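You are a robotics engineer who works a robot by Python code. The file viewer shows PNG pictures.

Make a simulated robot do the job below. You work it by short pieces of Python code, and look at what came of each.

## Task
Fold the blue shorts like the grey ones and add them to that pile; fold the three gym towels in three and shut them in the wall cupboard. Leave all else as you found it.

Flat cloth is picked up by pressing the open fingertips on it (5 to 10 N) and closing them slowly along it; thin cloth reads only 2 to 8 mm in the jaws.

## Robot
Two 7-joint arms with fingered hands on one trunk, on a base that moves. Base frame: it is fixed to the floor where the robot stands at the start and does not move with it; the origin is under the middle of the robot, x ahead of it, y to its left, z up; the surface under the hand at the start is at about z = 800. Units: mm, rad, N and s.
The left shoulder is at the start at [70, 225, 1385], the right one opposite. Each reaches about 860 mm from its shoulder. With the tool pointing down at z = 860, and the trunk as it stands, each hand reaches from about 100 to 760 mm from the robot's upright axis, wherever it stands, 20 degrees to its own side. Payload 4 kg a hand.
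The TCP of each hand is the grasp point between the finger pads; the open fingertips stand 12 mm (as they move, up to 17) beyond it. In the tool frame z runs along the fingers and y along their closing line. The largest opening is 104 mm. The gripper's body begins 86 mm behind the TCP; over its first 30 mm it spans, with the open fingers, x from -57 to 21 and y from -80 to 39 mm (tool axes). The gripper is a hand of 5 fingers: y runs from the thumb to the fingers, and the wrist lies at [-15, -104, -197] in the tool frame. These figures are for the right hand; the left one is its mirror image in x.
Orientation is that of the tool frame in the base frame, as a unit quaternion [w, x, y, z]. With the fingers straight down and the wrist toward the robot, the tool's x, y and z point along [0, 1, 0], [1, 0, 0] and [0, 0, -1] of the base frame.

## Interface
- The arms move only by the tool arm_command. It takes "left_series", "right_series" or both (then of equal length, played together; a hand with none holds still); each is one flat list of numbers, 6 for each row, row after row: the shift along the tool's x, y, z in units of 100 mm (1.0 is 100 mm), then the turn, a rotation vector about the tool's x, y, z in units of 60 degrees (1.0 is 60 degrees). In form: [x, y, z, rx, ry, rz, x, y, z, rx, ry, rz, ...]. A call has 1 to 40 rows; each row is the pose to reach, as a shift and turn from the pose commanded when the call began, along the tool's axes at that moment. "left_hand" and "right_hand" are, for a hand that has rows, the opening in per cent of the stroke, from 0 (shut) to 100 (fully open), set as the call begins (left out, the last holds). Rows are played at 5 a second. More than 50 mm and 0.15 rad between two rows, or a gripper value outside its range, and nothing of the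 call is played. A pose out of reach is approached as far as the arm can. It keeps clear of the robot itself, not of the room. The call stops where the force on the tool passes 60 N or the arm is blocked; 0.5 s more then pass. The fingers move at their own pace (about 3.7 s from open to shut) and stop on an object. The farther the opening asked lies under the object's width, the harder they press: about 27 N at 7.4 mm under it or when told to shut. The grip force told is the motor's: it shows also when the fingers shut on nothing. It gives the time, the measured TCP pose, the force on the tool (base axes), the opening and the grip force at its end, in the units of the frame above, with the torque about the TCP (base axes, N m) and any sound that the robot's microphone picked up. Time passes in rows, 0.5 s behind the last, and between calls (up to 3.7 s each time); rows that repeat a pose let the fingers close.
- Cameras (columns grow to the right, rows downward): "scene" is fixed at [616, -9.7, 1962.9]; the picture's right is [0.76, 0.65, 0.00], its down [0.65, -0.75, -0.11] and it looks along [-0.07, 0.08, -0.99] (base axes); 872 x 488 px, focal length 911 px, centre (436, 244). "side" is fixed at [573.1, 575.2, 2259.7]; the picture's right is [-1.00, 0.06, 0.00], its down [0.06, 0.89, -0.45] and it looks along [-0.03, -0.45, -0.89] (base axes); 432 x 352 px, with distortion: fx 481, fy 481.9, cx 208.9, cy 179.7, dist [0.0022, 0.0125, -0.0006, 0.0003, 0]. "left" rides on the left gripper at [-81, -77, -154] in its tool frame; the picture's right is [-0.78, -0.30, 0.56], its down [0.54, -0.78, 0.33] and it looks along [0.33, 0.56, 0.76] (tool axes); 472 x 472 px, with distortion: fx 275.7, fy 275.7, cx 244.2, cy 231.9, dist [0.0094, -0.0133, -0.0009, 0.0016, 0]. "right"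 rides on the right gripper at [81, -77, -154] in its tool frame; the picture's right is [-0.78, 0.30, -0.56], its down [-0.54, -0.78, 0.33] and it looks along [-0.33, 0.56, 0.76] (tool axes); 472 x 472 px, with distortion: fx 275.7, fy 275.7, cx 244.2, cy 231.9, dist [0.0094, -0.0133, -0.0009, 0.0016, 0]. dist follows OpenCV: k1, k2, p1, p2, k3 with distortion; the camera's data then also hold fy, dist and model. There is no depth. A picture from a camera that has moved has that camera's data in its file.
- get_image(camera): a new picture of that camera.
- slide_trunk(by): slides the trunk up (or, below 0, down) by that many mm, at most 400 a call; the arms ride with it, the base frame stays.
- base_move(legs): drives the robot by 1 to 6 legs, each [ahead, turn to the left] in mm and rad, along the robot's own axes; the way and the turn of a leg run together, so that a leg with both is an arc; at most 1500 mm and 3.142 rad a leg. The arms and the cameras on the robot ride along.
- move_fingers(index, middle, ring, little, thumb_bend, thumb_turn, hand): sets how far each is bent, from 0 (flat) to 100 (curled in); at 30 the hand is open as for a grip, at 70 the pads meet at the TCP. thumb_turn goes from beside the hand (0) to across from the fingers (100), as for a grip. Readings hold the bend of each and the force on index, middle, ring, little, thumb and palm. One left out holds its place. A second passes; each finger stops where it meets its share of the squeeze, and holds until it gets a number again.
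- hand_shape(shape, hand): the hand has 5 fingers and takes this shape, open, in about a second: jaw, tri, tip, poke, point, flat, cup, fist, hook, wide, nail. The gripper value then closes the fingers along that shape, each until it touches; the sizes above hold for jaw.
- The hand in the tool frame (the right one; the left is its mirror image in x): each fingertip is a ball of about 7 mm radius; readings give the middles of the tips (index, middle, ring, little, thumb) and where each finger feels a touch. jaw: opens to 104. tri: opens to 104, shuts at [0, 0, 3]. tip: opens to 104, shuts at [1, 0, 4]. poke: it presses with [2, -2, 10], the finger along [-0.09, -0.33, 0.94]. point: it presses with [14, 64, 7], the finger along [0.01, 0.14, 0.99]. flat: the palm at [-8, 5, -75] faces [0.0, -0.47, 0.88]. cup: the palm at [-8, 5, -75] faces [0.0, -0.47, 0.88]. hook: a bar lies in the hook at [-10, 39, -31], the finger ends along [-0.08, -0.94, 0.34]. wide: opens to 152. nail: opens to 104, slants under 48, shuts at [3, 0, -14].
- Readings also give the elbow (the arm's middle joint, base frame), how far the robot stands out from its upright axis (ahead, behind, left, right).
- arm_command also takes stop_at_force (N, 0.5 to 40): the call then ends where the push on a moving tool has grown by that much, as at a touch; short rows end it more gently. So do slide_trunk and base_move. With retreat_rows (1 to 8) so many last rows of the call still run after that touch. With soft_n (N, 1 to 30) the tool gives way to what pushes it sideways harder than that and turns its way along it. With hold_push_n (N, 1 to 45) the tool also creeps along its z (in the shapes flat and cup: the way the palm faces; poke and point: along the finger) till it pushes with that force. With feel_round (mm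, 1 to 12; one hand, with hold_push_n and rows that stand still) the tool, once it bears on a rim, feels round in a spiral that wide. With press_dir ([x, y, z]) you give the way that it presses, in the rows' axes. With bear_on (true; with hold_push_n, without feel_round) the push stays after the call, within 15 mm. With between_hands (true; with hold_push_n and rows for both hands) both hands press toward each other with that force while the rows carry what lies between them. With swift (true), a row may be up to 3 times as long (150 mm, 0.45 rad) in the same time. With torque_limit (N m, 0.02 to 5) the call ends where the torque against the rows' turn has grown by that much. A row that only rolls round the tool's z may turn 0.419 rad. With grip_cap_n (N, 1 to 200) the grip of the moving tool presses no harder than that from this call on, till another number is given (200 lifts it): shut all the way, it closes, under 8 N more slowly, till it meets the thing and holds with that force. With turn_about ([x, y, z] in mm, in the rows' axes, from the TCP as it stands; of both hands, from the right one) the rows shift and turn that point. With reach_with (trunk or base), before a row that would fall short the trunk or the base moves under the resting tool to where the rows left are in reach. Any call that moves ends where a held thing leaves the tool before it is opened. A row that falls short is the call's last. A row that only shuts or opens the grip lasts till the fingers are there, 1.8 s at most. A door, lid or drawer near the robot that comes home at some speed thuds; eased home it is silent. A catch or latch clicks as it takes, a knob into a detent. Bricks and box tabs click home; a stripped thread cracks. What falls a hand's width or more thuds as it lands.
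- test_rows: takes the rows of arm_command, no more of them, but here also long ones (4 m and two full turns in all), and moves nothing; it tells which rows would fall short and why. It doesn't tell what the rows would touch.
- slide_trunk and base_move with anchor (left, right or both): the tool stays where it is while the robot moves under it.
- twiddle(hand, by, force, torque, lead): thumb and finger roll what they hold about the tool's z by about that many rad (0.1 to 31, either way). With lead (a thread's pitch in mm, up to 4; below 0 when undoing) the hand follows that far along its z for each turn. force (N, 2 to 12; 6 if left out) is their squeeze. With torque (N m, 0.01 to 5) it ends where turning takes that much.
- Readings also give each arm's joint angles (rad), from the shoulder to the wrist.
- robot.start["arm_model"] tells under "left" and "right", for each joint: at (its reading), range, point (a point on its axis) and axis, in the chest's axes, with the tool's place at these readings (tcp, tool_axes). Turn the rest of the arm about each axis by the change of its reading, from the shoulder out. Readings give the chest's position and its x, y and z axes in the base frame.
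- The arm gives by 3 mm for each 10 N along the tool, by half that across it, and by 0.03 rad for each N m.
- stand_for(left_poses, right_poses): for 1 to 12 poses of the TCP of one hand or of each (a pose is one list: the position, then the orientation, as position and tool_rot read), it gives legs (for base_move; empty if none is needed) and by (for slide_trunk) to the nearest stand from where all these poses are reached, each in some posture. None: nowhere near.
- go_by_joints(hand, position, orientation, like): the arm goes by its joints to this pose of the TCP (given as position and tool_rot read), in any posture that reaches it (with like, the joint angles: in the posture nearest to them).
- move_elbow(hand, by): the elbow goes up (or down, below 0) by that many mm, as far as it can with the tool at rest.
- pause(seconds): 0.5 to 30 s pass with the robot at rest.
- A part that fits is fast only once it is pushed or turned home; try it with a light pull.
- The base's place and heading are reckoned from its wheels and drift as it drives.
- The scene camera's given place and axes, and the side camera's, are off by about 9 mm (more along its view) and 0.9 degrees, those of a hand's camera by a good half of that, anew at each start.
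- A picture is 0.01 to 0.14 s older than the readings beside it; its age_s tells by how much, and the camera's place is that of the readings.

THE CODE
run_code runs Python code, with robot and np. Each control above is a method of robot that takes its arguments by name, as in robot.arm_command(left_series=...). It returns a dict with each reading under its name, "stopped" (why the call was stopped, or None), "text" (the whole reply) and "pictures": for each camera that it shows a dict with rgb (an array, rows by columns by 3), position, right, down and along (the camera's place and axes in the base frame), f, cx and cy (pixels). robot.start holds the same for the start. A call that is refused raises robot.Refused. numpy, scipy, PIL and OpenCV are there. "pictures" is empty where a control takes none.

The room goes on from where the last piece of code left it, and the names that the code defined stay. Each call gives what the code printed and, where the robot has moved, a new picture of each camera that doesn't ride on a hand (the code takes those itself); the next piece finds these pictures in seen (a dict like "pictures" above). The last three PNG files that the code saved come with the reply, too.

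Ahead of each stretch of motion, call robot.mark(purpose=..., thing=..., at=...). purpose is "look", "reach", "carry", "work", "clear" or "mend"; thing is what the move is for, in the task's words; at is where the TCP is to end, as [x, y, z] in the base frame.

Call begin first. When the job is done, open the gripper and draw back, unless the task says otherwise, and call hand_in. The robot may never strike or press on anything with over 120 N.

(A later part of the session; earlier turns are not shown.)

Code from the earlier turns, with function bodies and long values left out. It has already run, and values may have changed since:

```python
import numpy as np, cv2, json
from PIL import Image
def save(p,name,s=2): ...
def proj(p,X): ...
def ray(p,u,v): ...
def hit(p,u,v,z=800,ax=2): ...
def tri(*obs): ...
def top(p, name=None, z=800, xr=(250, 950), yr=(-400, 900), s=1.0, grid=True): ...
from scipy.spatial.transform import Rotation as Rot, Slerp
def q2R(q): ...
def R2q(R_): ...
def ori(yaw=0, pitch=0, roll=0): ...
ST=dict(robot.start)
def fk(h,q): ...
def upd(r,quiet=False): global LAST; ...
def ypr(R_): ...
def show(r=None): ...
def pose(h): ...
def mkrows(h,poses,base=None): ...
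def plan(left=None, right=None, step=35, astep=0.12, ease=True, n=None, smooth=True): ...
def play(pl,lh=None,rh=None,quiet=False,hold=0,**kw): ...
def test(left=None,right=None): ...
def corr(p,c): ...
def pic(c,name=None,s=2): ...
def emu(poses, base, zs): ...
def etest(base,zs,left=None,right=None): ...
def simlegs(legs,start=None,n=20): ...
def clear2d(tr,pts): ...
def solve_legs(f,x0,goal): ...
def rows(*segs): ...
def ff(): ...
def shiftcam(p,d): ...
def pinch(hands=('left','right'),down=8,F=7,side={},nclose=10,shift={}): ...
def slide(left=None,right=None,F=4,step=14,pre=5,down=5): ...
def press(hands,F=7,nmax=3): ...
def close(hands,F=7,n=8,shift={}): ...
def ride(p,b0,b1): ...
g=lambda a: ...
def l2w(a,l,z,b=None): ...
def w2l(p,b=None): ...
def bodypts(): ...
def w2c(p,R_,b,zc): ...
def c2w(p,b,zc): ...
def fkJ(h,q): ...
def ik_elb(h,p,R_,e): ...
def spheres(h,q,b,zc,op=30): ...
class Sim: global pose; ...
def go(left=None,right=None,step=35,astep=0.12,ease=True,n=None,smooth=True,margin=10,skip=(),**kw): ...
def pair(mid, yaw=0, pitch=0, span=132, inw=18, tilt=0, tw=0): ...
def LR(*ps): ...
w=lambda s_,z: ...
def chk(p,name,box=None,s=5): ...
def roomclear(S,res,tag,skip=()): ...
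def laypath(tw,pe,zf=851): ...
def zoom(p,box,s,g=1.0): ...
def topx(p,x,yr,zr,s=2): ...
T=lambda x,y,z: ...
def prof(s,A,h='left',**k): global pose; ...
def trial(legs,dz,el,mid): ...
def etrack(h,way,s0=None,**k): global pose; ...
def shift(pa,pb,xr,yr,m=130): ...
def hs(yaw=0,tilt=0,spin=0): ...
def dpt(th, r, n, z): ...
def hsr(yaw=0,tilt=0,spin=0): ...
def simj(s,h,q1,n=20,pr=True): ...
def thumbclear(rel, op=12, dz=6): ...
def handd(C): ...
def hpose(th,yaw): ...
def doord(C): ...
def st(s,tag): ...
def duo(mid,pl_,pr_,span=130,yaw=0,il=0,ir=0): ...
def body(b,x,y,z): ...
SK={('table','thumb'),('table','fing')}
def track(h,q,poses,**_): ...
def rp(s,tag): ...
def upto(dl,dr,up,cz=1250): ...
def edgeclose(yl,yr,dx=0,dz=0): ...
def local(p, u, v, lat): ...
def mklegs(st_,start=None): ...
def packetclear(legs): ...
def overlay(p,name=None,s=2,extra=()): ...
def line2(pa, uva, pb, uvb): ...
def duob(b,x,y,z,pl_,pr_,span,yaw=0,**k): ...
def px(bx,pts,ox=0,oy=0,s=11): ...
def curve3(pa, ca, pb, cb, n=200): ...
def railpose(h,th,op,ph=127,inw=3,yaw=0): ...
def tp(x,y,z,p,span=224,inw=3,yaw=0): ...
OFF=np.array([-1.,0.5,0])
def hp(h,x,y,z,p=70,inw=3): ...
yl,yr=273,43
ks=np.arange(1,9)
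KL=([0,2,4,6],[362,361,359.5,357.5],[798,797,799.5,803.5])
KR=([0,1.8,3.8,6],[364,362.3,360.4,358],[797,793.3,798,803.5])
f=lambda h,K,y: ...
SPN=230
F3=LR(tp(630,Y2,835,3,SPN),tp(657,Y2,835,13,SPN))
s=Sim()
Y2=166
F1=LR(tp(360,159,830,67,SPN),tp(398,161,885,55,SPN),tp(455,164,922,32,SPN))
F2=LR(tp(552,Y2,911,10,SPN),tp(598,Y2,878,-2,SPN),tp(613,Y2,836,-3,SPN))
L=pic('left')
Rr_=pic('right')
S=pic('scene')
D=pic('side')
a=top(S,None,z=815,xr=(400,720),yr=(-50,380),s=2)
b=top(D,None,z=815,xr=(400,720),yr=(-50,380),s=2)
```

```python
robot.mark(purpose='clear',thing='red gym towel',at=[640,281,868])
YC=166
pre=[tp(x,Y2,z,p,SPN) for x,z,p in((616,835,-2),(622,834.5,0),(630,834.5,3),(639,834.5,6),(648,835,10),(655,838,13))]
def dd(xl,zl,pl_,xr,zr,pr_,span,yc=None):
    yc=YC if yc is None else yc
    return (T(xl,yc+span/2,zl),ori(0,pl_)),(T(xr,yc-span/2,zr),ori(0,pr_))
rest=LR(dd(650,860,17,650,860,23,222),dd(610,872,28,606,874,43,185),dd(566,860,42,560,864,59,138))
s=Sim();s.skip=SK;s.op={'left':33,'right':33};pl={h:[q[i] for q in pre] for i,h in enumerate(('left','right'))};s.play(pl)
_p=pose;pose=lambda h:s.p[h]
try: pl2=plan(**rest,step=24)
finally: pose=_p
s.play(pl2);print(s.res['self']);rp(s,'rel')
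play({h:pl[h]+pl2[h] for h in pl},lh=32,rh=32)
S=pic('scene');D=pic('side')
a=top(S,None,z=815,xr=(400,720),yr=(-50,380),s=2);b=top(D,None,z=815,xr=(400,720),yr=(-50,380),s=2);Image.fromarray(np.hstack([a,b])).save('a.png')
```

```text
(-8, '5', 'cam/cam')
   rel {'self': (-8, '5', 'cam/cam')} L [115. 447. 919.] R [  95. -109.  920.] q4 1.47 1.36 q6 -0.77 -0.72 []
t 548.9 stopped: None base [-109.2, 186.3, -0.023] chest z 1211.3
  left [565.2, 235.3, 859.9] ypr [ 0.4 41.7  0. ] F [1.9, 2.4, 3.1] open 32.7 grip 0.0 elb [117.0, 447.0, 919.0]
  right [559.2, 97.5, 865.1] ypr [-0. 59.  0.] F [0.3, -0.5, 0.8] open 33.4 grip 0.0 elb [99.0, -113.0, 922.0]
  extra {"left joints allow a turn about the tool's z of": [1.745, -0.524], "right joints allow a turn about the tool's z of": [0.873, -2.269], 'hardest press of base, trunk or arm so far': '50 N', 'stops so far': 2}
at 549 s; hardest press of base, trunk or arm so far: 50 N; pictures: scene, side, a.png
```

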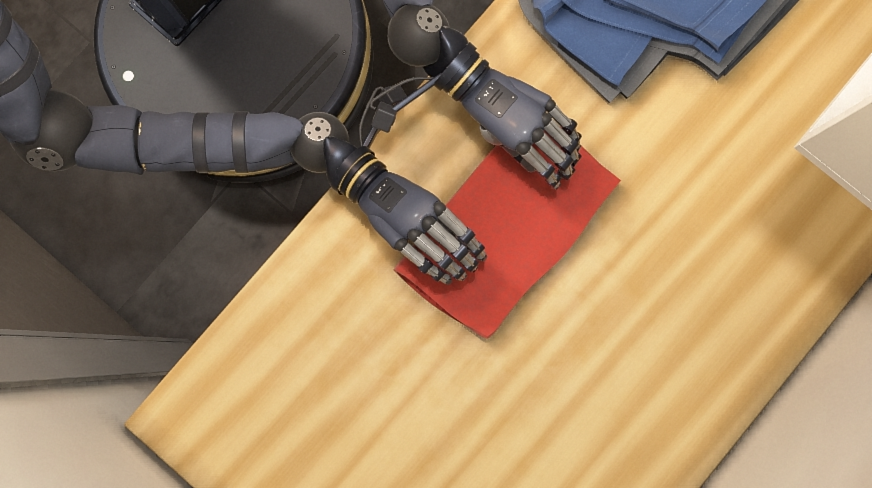

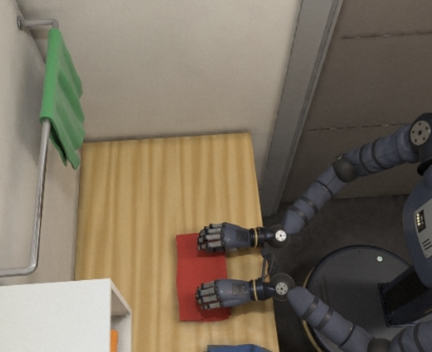

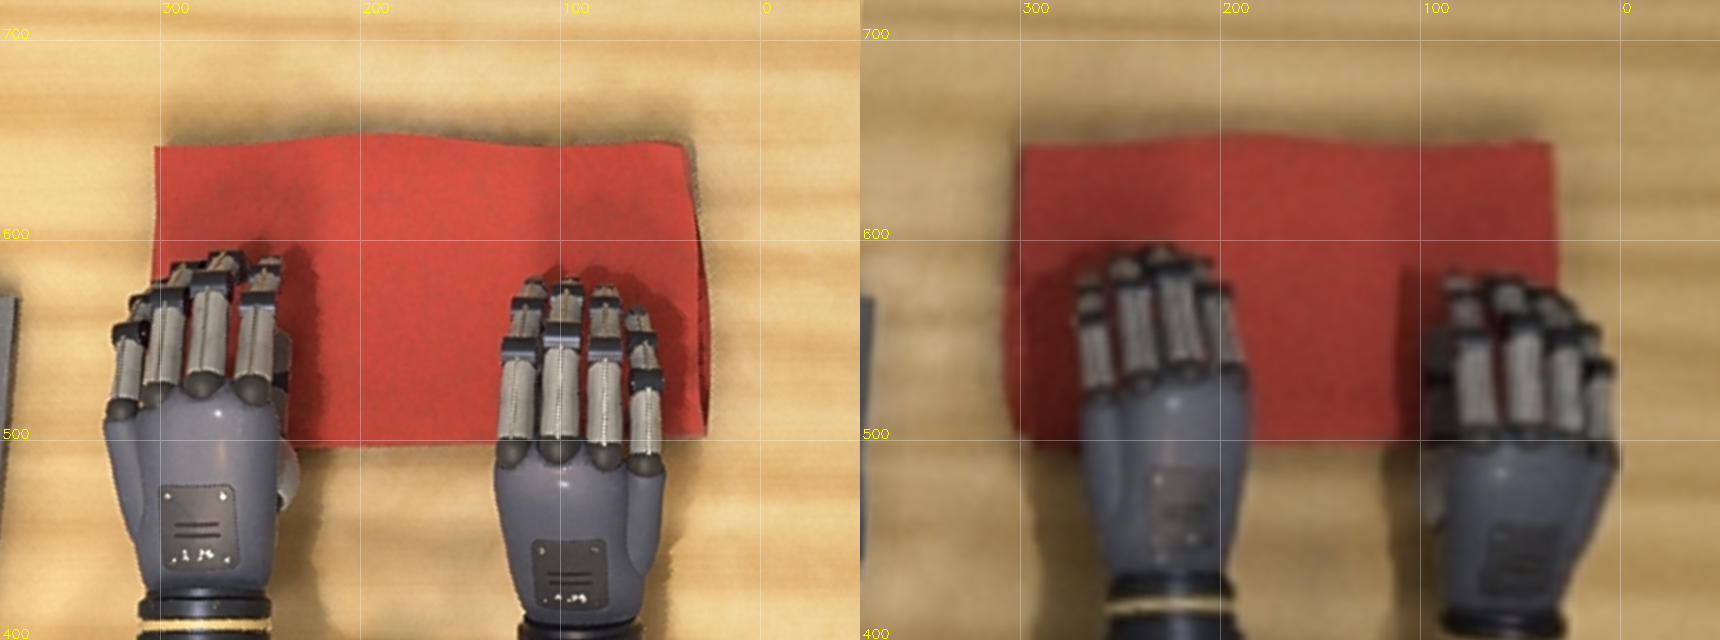

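```python
robot.mark(purpose='carry',thing='folded red gym towel',at=[404,234,837])
def slidepk(dl,dr,xl=562,xr=556):
    W=[dd(xl+1,846,42,xr+1,850,59,137),dd(xl,837.5,42,xr,841.5,59,136)]
    n=11;v=np.minimum(1,np.minimum(np.arange(1,n+1),np.arange(n,0,-1))/3);u=np.cumsum(v)/v.sum()
    W+=[dd(xl-dl*t,837.3,42,xr-dr*t,841.3,59,136) for t in u]
    return {'left':[w[0] for w in W],'right':[w[1] for w in W]}
play(slidepk(158,161))
S=pic('scene');D=pic('side')
a=top(S,None,z=815,xr=(270,590),yr=(-50,380),s=2);b=top(D,None,z=815,xr=(270,590),yr=(-50,380),s=2);Image.fromarray(np.hstack([a,b])).save('a.png')
```

```text
t 551.9 stopped: None base [-109.2, 186.3, -0.023] chest z 1210.9
  left [402.7, 235.3, 837.2] ypr [-0.2 41.7  0.1] F [2.6, 0.8, 3.5] open 33.8 grip 0.0 elb [-9.0, 485.0, 889.0]
  right [393.6, 98.5, 841.4] ypr [-0.1 58.9 -0. ] F [1.7, 0.6, 1.6] open 34.0 grip 0.0 elb [-18.0, -158.0, 904.0]
  extra {"left joints allow a turn about the tool's z of": [5.585, -0.873], "right joints allow a turn about the tool's z of": [0.873, -4.189], 'hardest press of base, trunk or arm so far': '50 N', 'stops so far': 2}
at 552 s; hardest press of base, trunk or arm so far: 50 N; pictures: scene, side, a.png
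```

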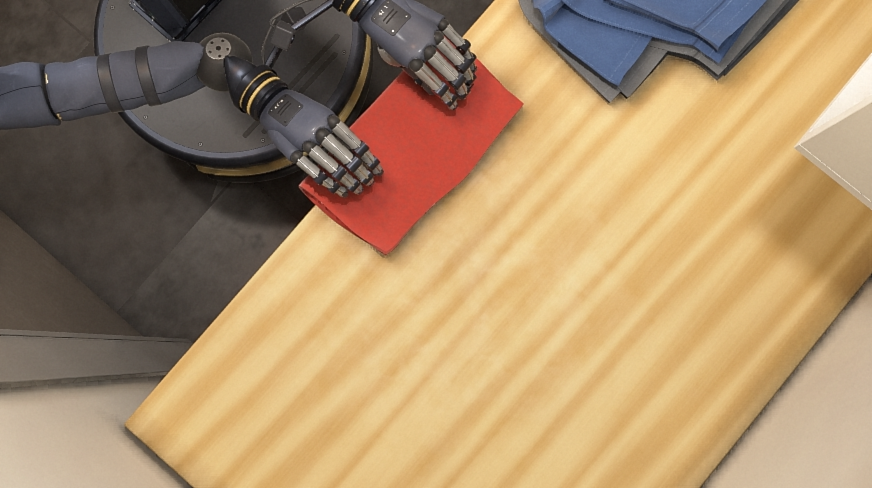

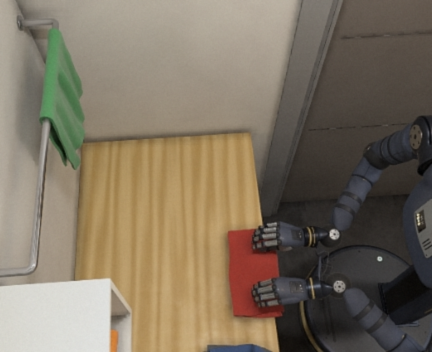

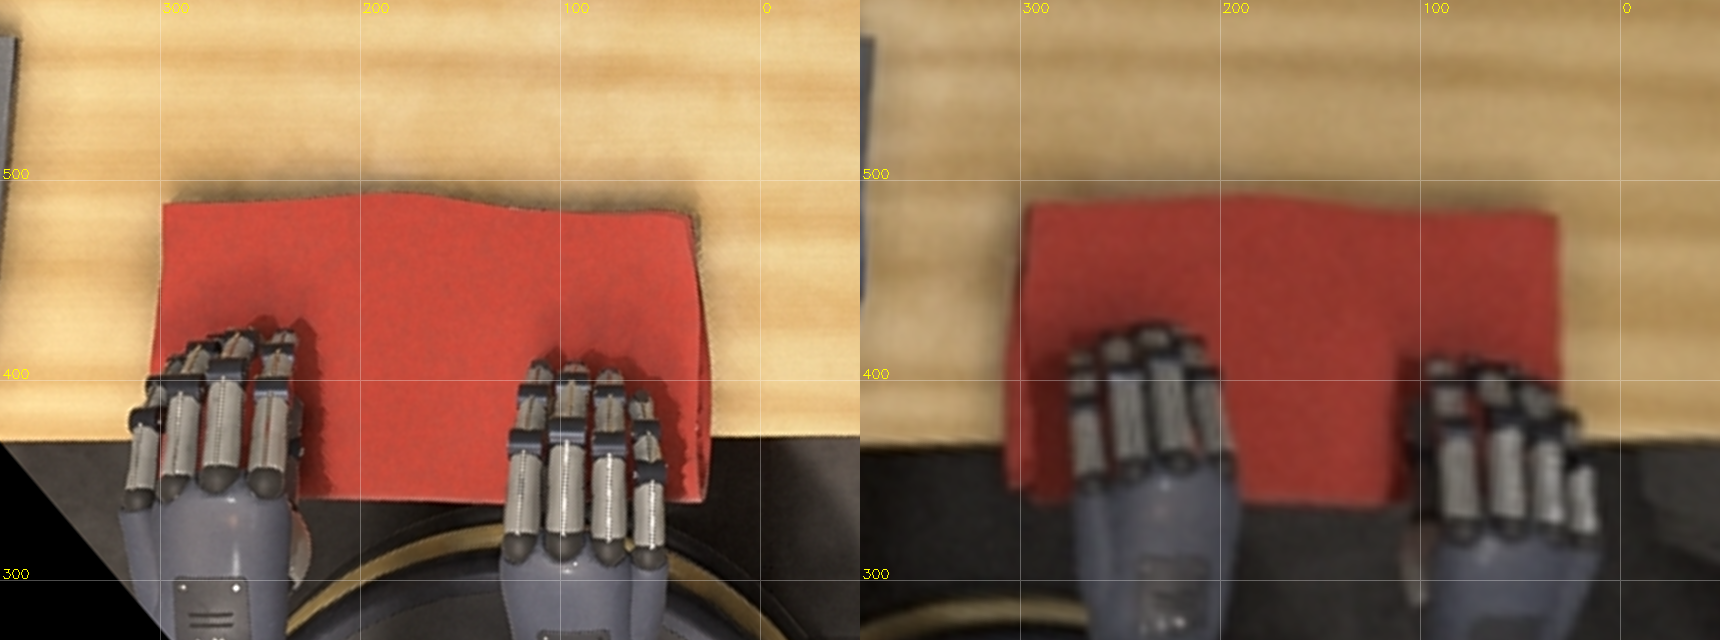

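```python
YC=164;yl,yr=YC+68,YC-68
robot.mark(purpose='reach',thing='folded red gym towel',at=[364,232,810])
A=LR(dd(398,856,43,389,862,60,136),dd(346,860,45,338,866,62,136),dd(320,828,47,316,824,64,136),dd(332,802.5,47,333,794,64,136),dd(376,802.6,47,369.2,790.8,64,136))
s=Sim();s.skip=SK;s.op={'left':68,'right':68};prof(s,A,step=22);print(s.res['self']);rp(s,'round')
go(**A,lh=66,rh=66,step=22,skip=SK)
L=pic('left');Rr_=pic('right');S=pic('scene');save(np.hstack([L['rgb'],Rr_['rgb']]),'l.png',1.6);top(S,'a.png',z=815,xr=(270,590),yr=(-50,380),s=2);
```

```text
elb y [483, 488, 497, 500, 494, 487] q6 [-0.94, -0.97, -0.98, -0.97, -0.93, -0.9]
(-2, '2', 'cam/cam')
   round {'self': (-2, '2', 'cam/cam')} L [-35. 488. 890.] R [ -25. -151.  900.] q4 1.79 1.56 q6 -0.9 -1.07 []
t 554.6 stopped: None base [-109.2, 186.3, -0.023] chest z 1211.4
  left [375.3, 232.0, 802.6] ypr [-0.2 47.3 -0.2] F [0.1, 1.3, 2.0] open 68.8 grip 0.0 elb [-34.0, 489.0, 890.0]
  right [369.0, 96.4, 790.3] ypr [ 0.2 64.1  0.1] F [-1.2, 0.3, 0.7] open 69.3 grip 0.1 elb [-24.0, -150.0, 901.0]
  extra {"left joints allow a turn about the tool's z of": [5.585, -0.873], "right joints allow a turn about the tool's z of": [1.047, -4.189], 'hardest press of base, trunk or arm so far': '50 N', 'stops so far': 2}
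at 555 s; hardest press of base, trunk or arm so far: 50 N; pictures: scene, side, l.png, a.png
```

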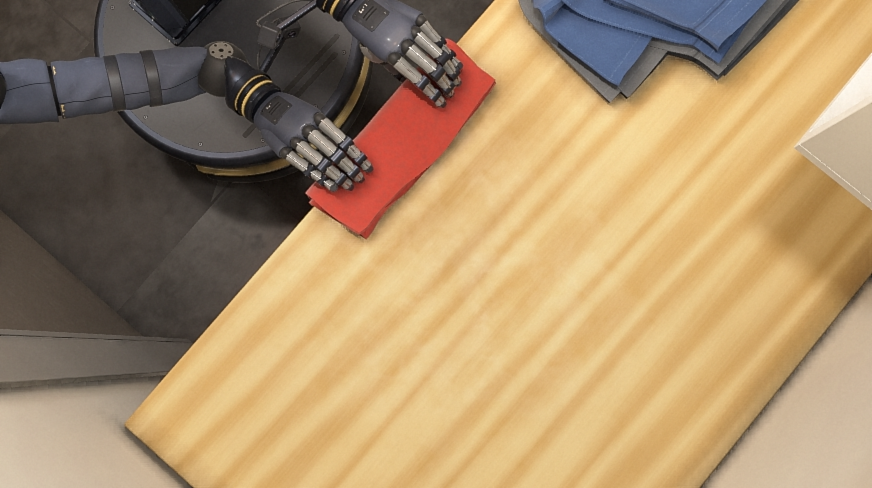

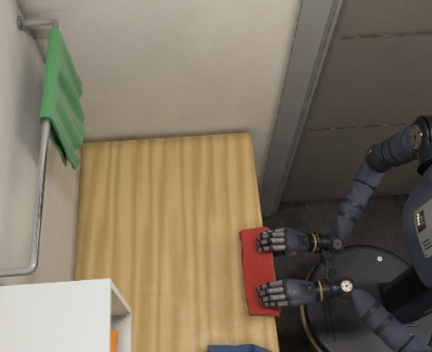

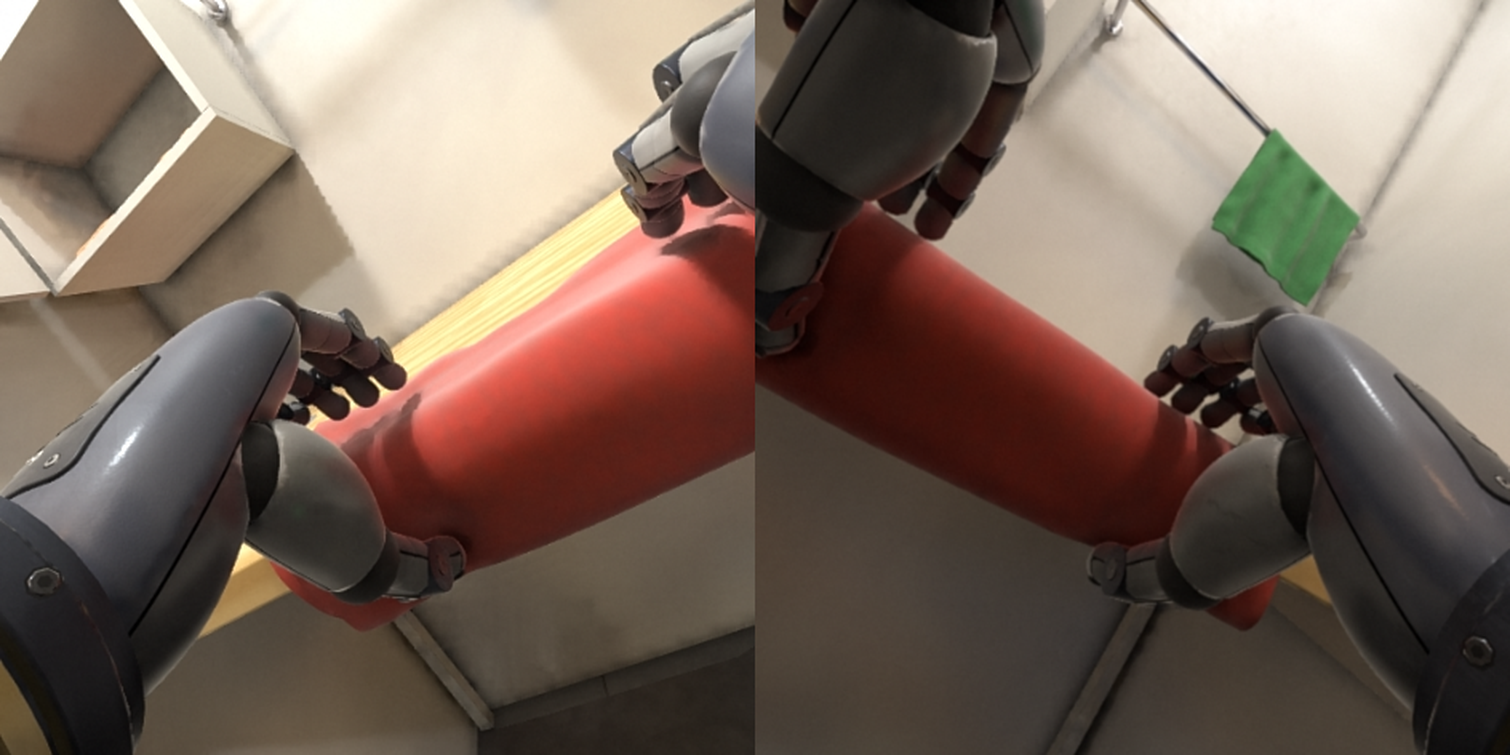

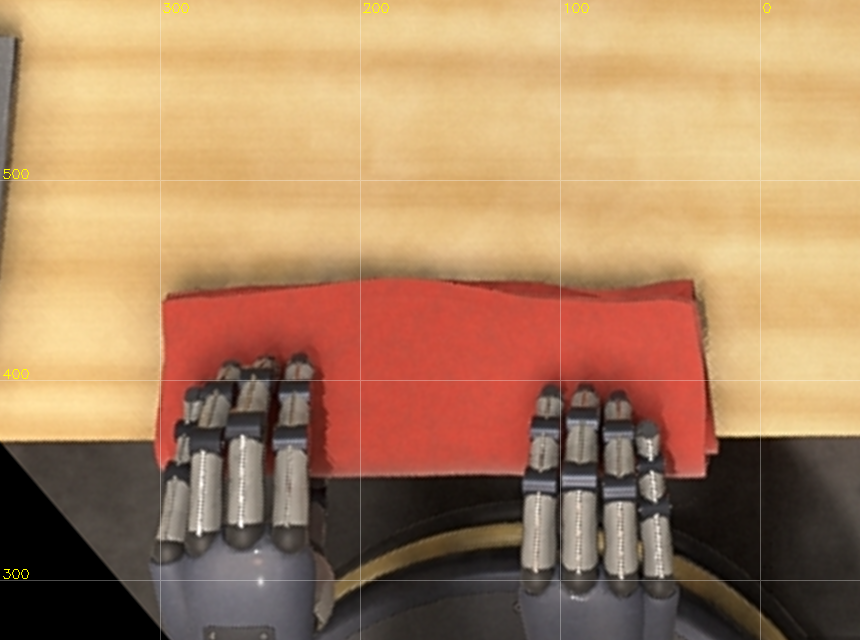

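```python
S=pic('scene');D=pic('side');L=pic('left');Rr_=pic('right')
Lt=dict(L);Lt['position']=L['position']-OFF;Rt=dict(Rr_);Rt['position']=Rr_['position']-OFF
print(Lt['position'],Rt['position'])
k=1.6
print('bottom silhouette',line2(Lt,[(520/k,549/k),(740/k,457/k)],Rt,[((800-755)/k,410/k),((1040-755)/k,527/k)]))
for x in(345,352,360,368): print(x,[hit(Rt,(u-755)/k,v/k,x,0)[1:] for u,v in((800,410),(920,470),(1040,527),(1250,630))],[hit(Lt,u/k,v/k,x,0)[1:] for u,v in((360,630),(520,549),(740,457))])
for h in('left','right'):
    P_,R_=pose(h);print(h,[(P_+R_.apply(t_)-OFF).round(1).tolist() for t_ in ST[h+'_fingertips']],ST[h+'_bend'])
Image.fromarray(np.hstack([zoom(L,(130,200,400,420),3.3,.6),zoom(Rr_,(100,200,370,420),3.3,.6)])).save('l.png')
a=top(S,None,z=810,xr=(290,500),yr=(-20,350),s=2.4);b=top(D,None,z=810,xr=(290,500),yr=(-20,350),s=2.4);Image.fromarray(np.hstack([a,b])).save('a.png')
```

```text
[209.57579156 153.76566994 852.95850641] [192.92692359 180.03838906 788.08723986]
bottom silhouette (array([368.3, 743.5]), array([ 1.2, -1.1,  0. , -0.1]))
345 [array([209.2, 749.5]), array([172.9, 749.1]), array([129.5, 749.4]), array([ 26.4, 748.9])] [array([279. , 757.5]), array([202.8, 760.8]), array([130.9, 758.4])]
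352 [array([210.6, 747.7]), array([172.5, 747.3]), array([127.2, 747.6]), array([ 19.3, 747.1])] [array([285.5, 752.5]), array([205.4, 756. ]), array([129.7, 753.5])]
360 [array([212.1, 745.6]), array([172.2, 745.2]), array([124.6, 745.6]), array([ 11.2, 745. ])] [array([292.9, 746.9]), array([208.3, 750.6]), array([128.4, 747.9])]
368 [array([213.6, 743.6]), array([171.8, 743.2]), array([121.9, 743.5]), array([  3.1, 743. ])] [array([300.3, 741.2]), array([211.2, 745.1]), array([127. , 742.3])]
left [[406.7, 225.3, 829.5], [407.1, 242.8, 831.0], [406.2, 258.8, 832.6], [396.3, 273.7, 841.1], [348.9, 231.3, 769.1]] [43.0, 44.0, 43.0, 44.0, 44.0, 99.0]
right [[392.0, 101.6, 825.5], [391.4, 84.5, 825.3], [388.1, 68.3, 828.2], [377.3, 53.6, 833.8], [354.2, 95.9, 750.1]] [44.0, 44.0, 44.0, 44.0, 43.0, 99.0]
at 555 s; hardest press of base, trunk or arm so far: 50 N; pictures: l.png, a.png
```

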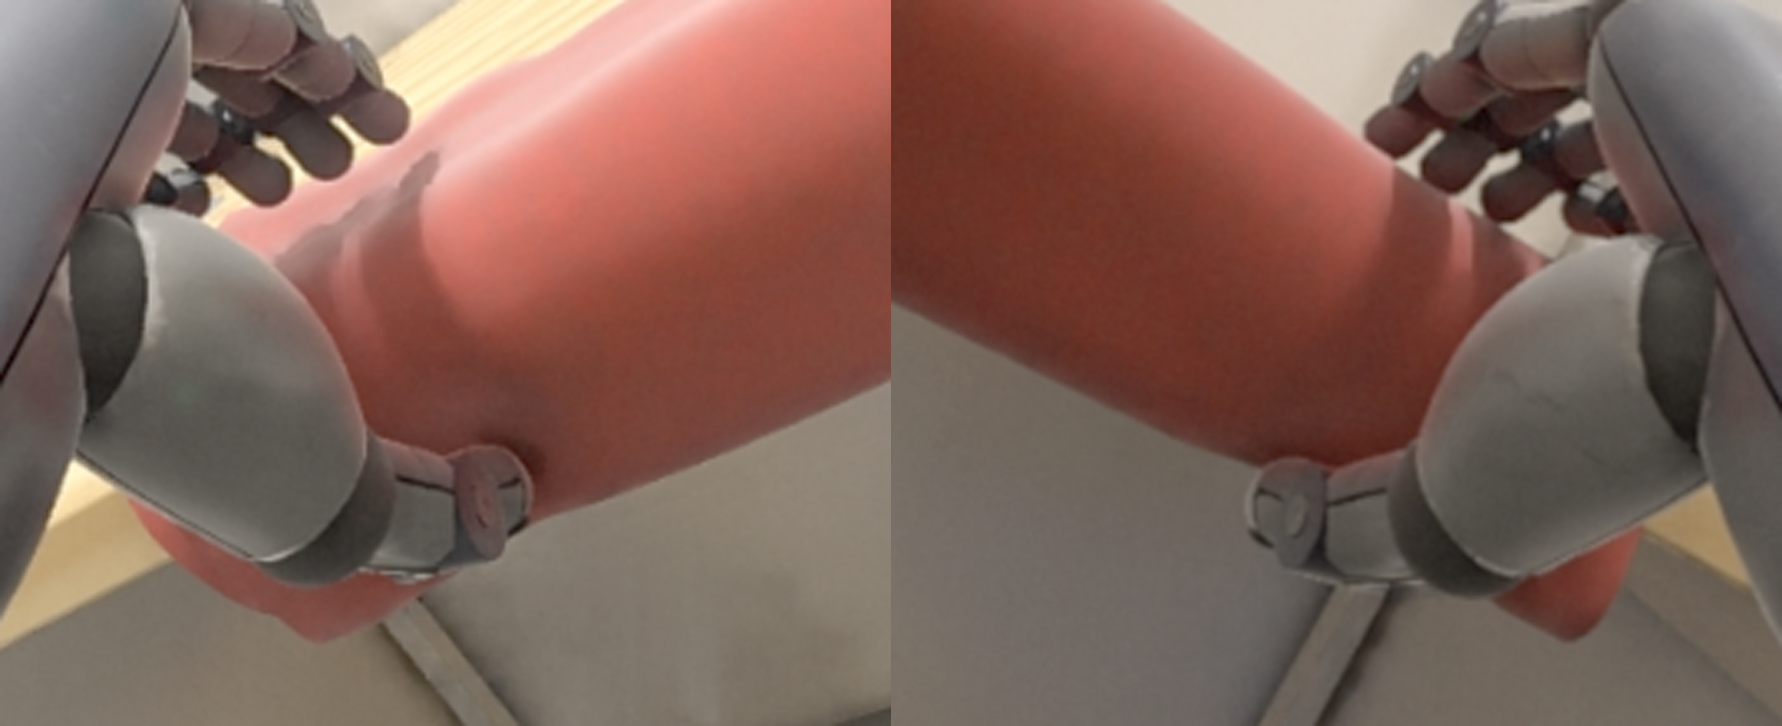

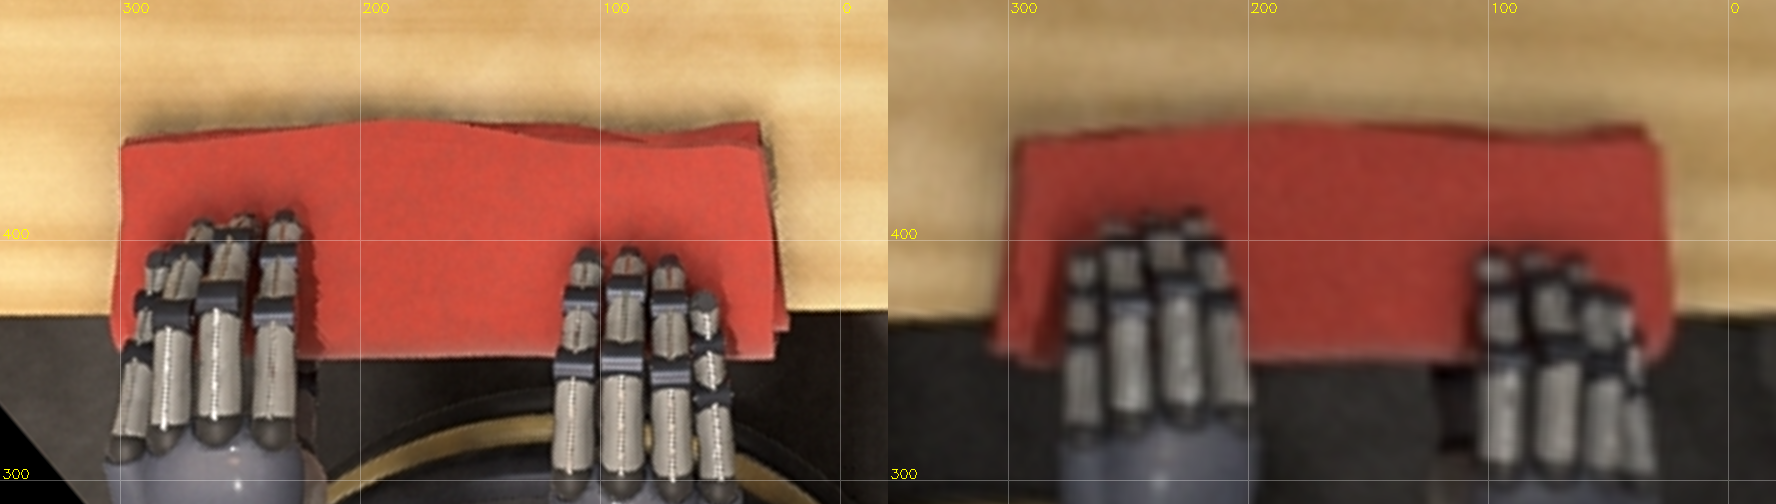

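```python
def fp(h,x,z,p,g=41.8):
    R_=ori(0,p);return (T(x,yl if h=='left' else yr,z)-R_.apply([0,g,3.7]),R_)
n=11;u=np.arange(1,n+1)/n;u=0.5*(u+(1-np.cos(np.pi*u))/2)
seq=[(0.5,0,0),(1,0.0,0)]+[(1,t,np.interp(t,[0,.2,.72,1],[0,0,11,24])) for t in u]+[(1,1,d) for d in(34,43,49,52)]
PLn={'left':[fp('left',407+d,829.8-12*a,47.3-69*t) for a,t,d in seq],'right':[fp('right',391.7+d,825.4-7.6*a,64.1-69*t) for a,t,d in seq]}
s=Sim();s.skip=SK;s.play(PLn);print(s.res['self']);rp(s,'mend')
print([ (p_+R_.apply([0,-42,2.5])).round()[[0,2]].tolist() for p_,R_ in PLn['left']]);print([ (p_+R_.apply([0,-42,2.5])).round()[[0,2]].tolist() for p_,R_ in PLn['right']])
t=test(left=PLn['left'],right=PLn['right'])
```

```text
(8, '1', 'cam/cam')
   mend {} L [156. 406. 941.] R [  94. -108.  919.] q4 1.55 1.84 q6 -1.8 -1.56 []
[[348.0, 763.0], [348.0, 757.0], [344.0, 761.0], [339.0, 767.0], [335.0, 774.0], [332.0, 784.0], [331.0, 795.0], [331.0, 806.0], [332.0, 818.0], [337.0, 828.0], [342.0, 837.0], [348.0, 845.0], [353.0, 850.0], [363.0, 850.0], [372.0, 850.0], [378.0, 850.0], [381.0, 850.0]]
[[353.0, 747.0], [353.0, 743.0], [348.0, 746.0], [342.0, 750.0], [335.0, 756.0], [330.0, 763.0], [325.0, 772.0], [322.0, 783.0], [321.0, 793.0], [322.0, 804.0], [325.0, 813.0], [328.0, 821.0], [331.0, 826.0], [341.0, 826.0], [350.0, 826.0], [356.0, 826.0], [359.0, 826.0]]
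every row is in reach
at 555 s; hardest press of base, trunk or arm so far: 50 N; pictures: scene, side
```

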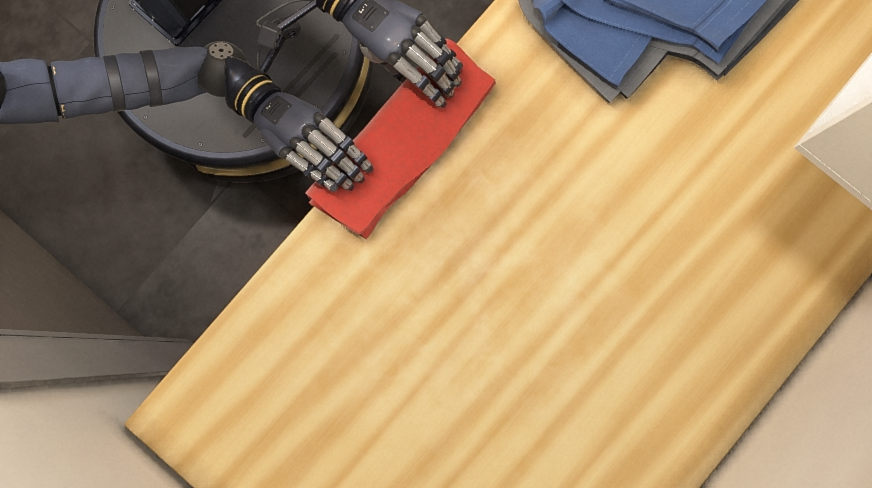

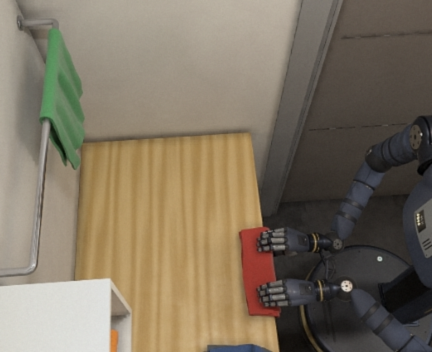

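```python
robot.mark(purpose='mend',thing='folded red gym towel',at=[425,232,835])
seq=[(0.6,0,0),(1,0.02,0.5)]+[(1,t,np.interp(t,[0,.2,.72,1],[0,2,13,28])) for t in u]+[(1,1,d) for d in(39,48,55,58)]
PLn={'left':[fp('left',407+d,829.8-12.5*a,47.3-69*t) for a,t,d in seq],'right':[fp('right',391.7+d,825.4-8.2*a,64.1-69*t) for a,t,d in seq]}
play(PLn)
S=pic('scene');D=pic('side');L=pic('left');Rr_=pic('right');save(np.hstack([L['rgb'],Rr_['rgb']]),'l.png',1.6)
a=top(S,None,z=812,xr=(290,540),yr=(-20,350),s=2.4);b=top(D,None,z=812,xr=(290,540),yr=(-20,350),s=2.4);Image.fromarray(np.hstack([a,b])).save('a.png')
```

```text
t 558.5 stopped: None base [-109.2, 186.3, -0.023] chest z 1210.9
  left [426.5, 233.3, 836.7] ypr [  0.1 -21.5  -0.1] F [-0.3, -2.4, 4.1] open 68.6 grip 0.2 elb [192.0, 462.0, 975.0]
  right [406.9, 96.5, 825.4] ypr [-0.1 -4.5 -0.1] F [-1.3, -1.2, 1.8] open 69.7 grip 0.1 elb [104.0, -116.0, 925.0]
  extra {"left joints allow a turn about the tool's z of": [2.094, -1.745], "right joints allow a turn about the tool's z of": [1.047, -3.665], 'hardest press of base, trunk or arm so far': '50 N', 'stops so far': 2}
at 558 s; hardest press of base, trunk or arm so far: 50 N; pictures: scene, side, l.png, a.png
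```

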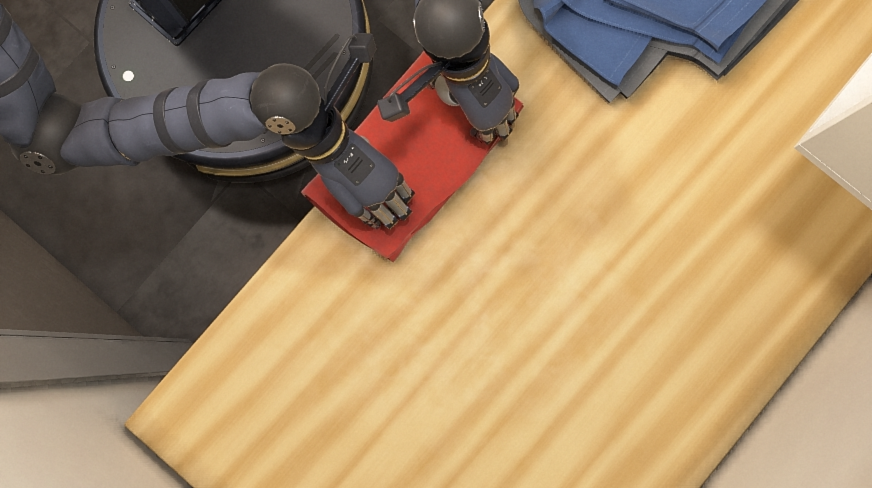

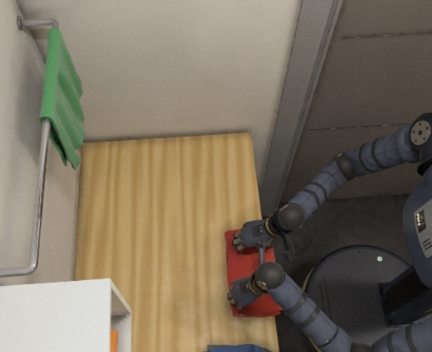

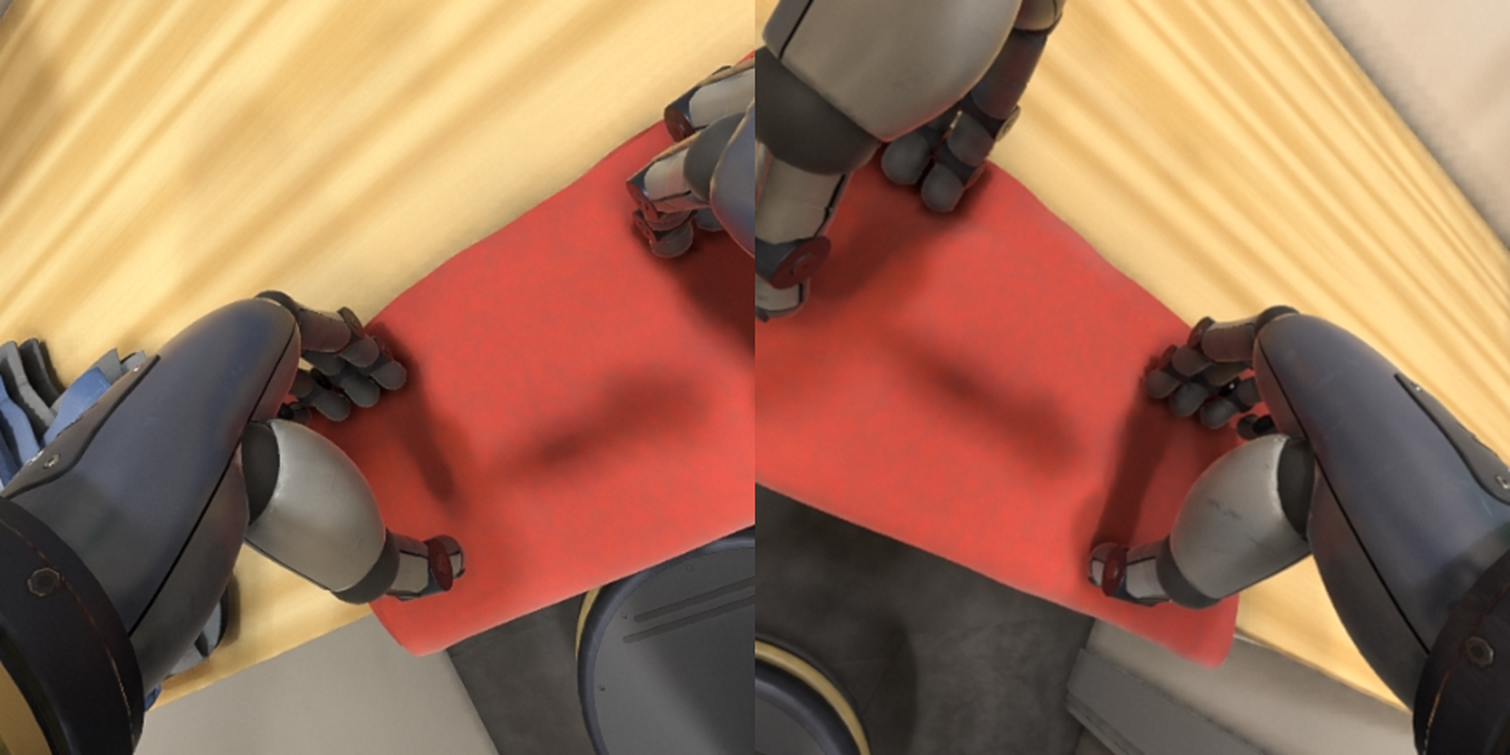

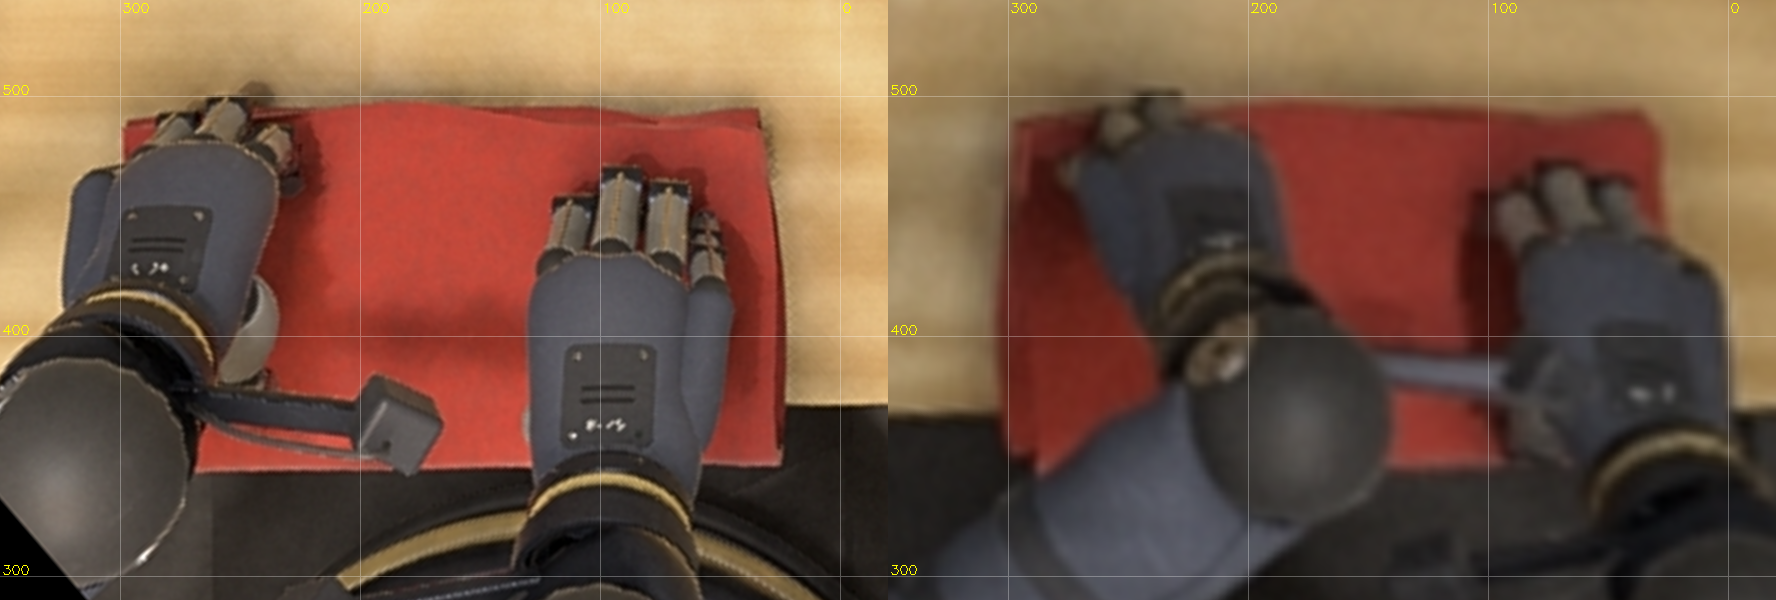

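```python
robot.mark(purpose='reach',thing='folded red gym towel',at=[364,232,810])
up={'left':[fp('left',465,826,-21.7),fp('left',464,835,-21)],'right':[fp('right',449.7,826,-4.9),fp('right',449,836,-4.3)]}
WL=[fp('left',425,847,-2),fp('left',391,849,22),fp('left',381,833,45),fp('left',406.6,830.7,47)]
WR=[fp('right',405,855,15),fp('right',373,851,39),fp('right',364,829,62),fp('right',390,826.6,64)]
s=Sim();s.skip=SK;s.play(up);_p=pose;pose=lambda h:s.p[h]
try: pl2=plan(left=WL,right=WR,step=24,astep=.13)
finally: pose=_p
s.play(pl2);print(s.res['self'],len(pl2['left']));rp(s,'round')
for h in pl2: print([(p_+R_.apply([0,-42,2.5])).round()[[0,2]].astype(int).tolist() for p_,R_ in pl2[h]])
play({h:up[h]+pl2[h] for h in up})
L=pic('left');Rr_=pic('right');S=pic('scene');save(np.hstack([L['rgb'],Rr_['rgb']]),'l.png',1.6);top(S,'a.png',z=815,xr=(270,590),yr=(-50,380),s=2);
```

```text
(13, '10', 'cam/cam') 12
   round {} L [ 55. 535. 918.] R [ -36. -145.  897.] q4 1.79 1.56 q6 -1.24 -1.03 []
[[377, 864], [362, 860], [347, 854], [334, 848], [322, 839], [314, 828], [312, 817], [314, 802], [316, 786], [320, 775], [335, 771], [348, 770]]
[[357, 843], [342, 841], [328, 837], [318, 831], [310, 821], [306, 809], [307, 797], [311, 782], [316, 766], [322, 756], [339, 753], [351, 752]]
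t 561.8 stopped: None base [-109.2, 186.3, -0.023] chest z 1210.7
  left [374.4, 232.4, 802.4] ypr [ 0.4 46.8  0. ] F [1.0, 1.0, 2.1] open 69.0 grip 0.1 elb [67.0, 537.0, 921.0]
  right [367.4, 97.0, 790.2] ypr [-0.  63.5  0. ] F [1.0, 0.3, 1.4] open 71.8 grip 0.1 elb [-29.0, -149.0, 900.0]
  extra {"left joints allow a turn about the tool's z of": [5.585, -1.571], "right joints allow a turn about the tool's z of": [1.047, -4.189], 'hardest press of base, trunk or arm so far': '50 N', 'stops so far': 2}
at 562 s; hardest press of base, trunk or arm so far: 50 N; pictures: scene, side, l.png, a.png
```

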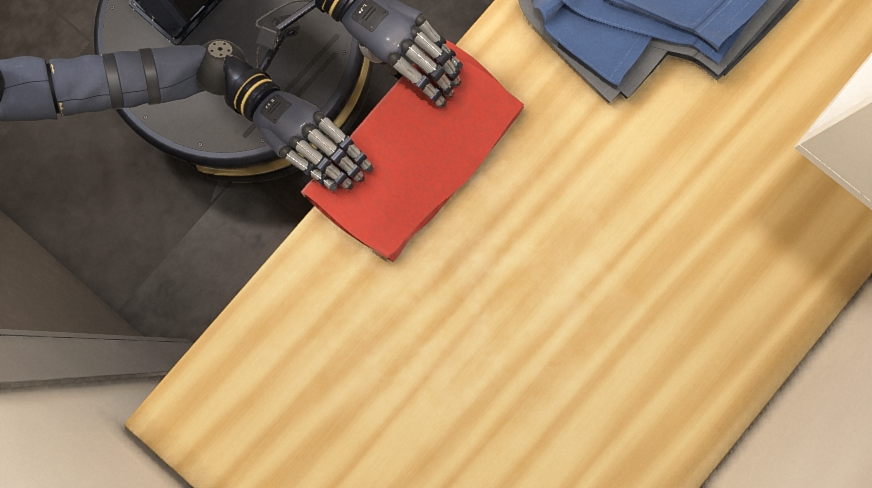

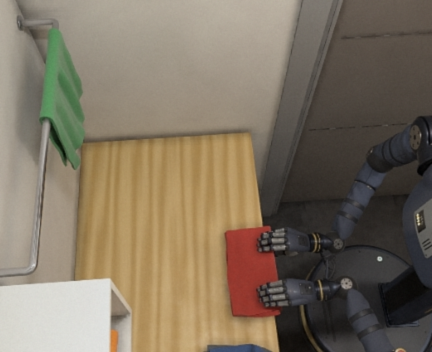

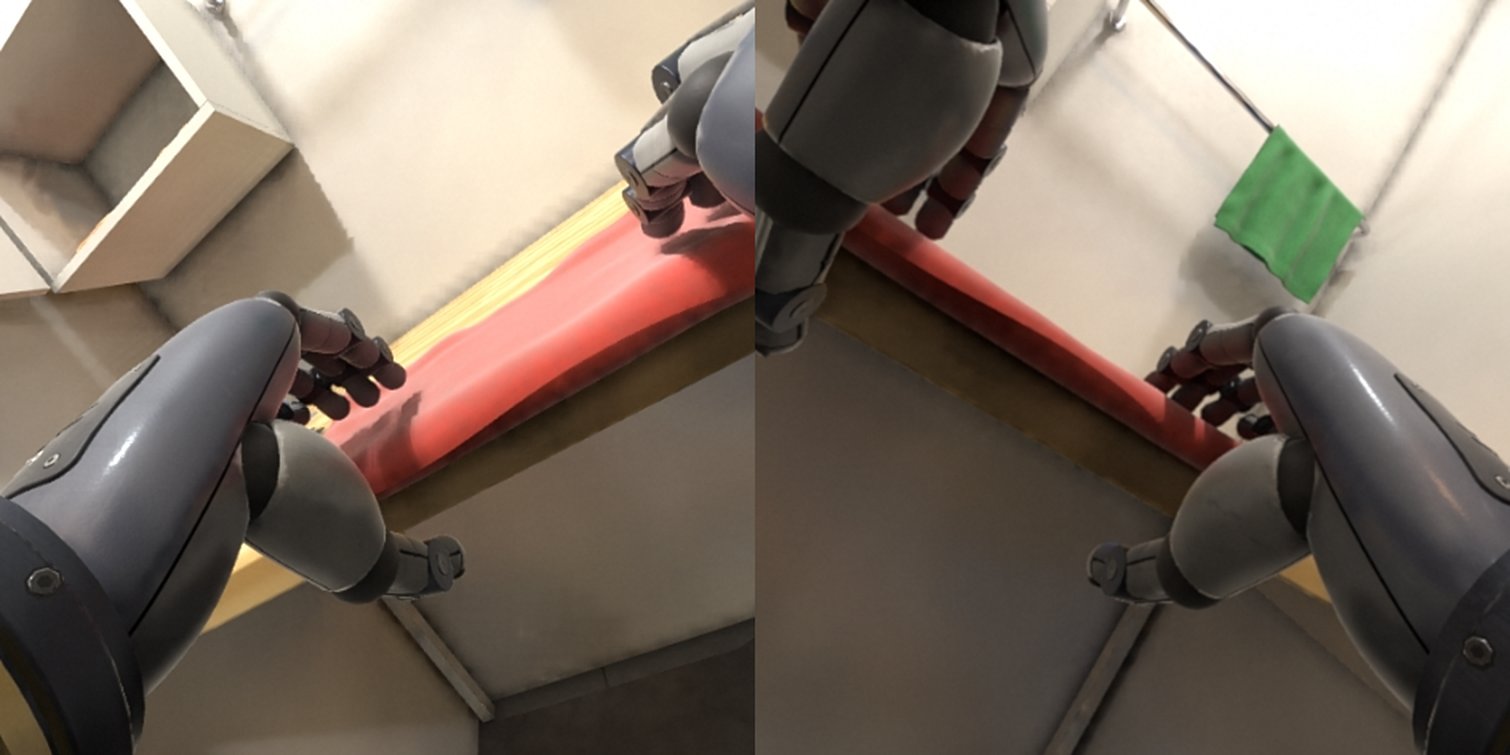

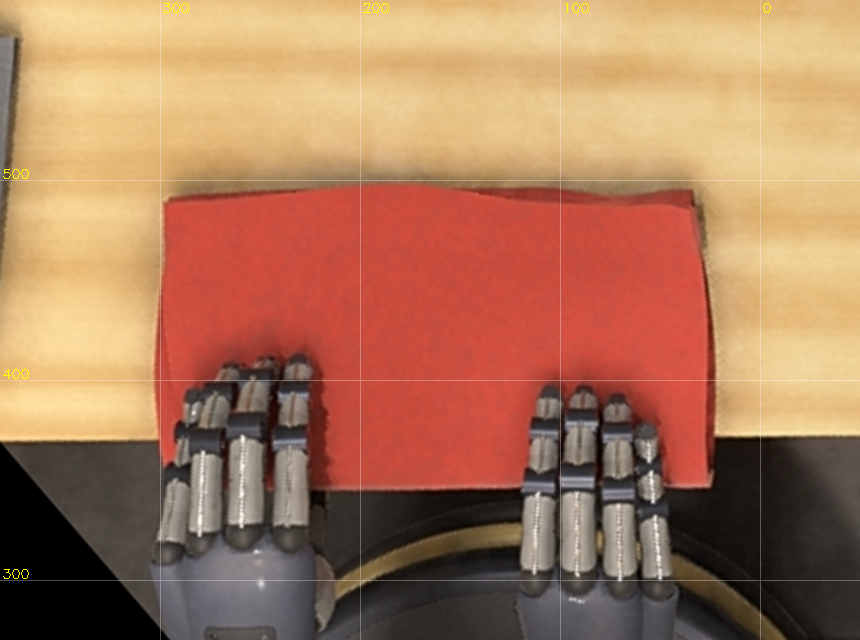

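```python
play(edgeclose(yl,yr),lh=0,rh=0)
L=pic('left');Rr_=pic('right');S=pic('scene');save(np.hstack([L['rgb'],Rr_['rgb']]),'l.png',1.6);top(S,'a.png',z=815,xr=(270,590),yr=(-50,380),s=2);
```

```text
t 564.5 stopped: None base [-109.2, 186.3, -0.023] chest z 1210.9
  left [364.2, 232.9, 812.8] ypr [-0.3 47.4  0.4] F [2.2, 2.6, 8.5] open 4.4 grip 0.8 elb [62.0, 542.0, 922.0]
  right [359.2, 96.4, 808.3] ypr [-0.  64.5  0. ] F [1.5, 0.1, 8.0] open 5.5 grip 0.1 elb [-36.0, -156.0, 902.0]
  extra {'left_mean force': [2.12, 2.14, 5.9], 'right_mean force': [1.5, 0.13, 5.24], "left joints allow a turn about the tool's z of": [5.585, -1.571], "right joints allow a turn about the tool's z of": [0.873, -4.189], 'hardest press of base, trunk or arm so far': '50 N', 'stops so far': 2}
at 565 s; hardest press of base, trunk or arm so far: 50 N; pictures: scene, side, l.png, a.png
```

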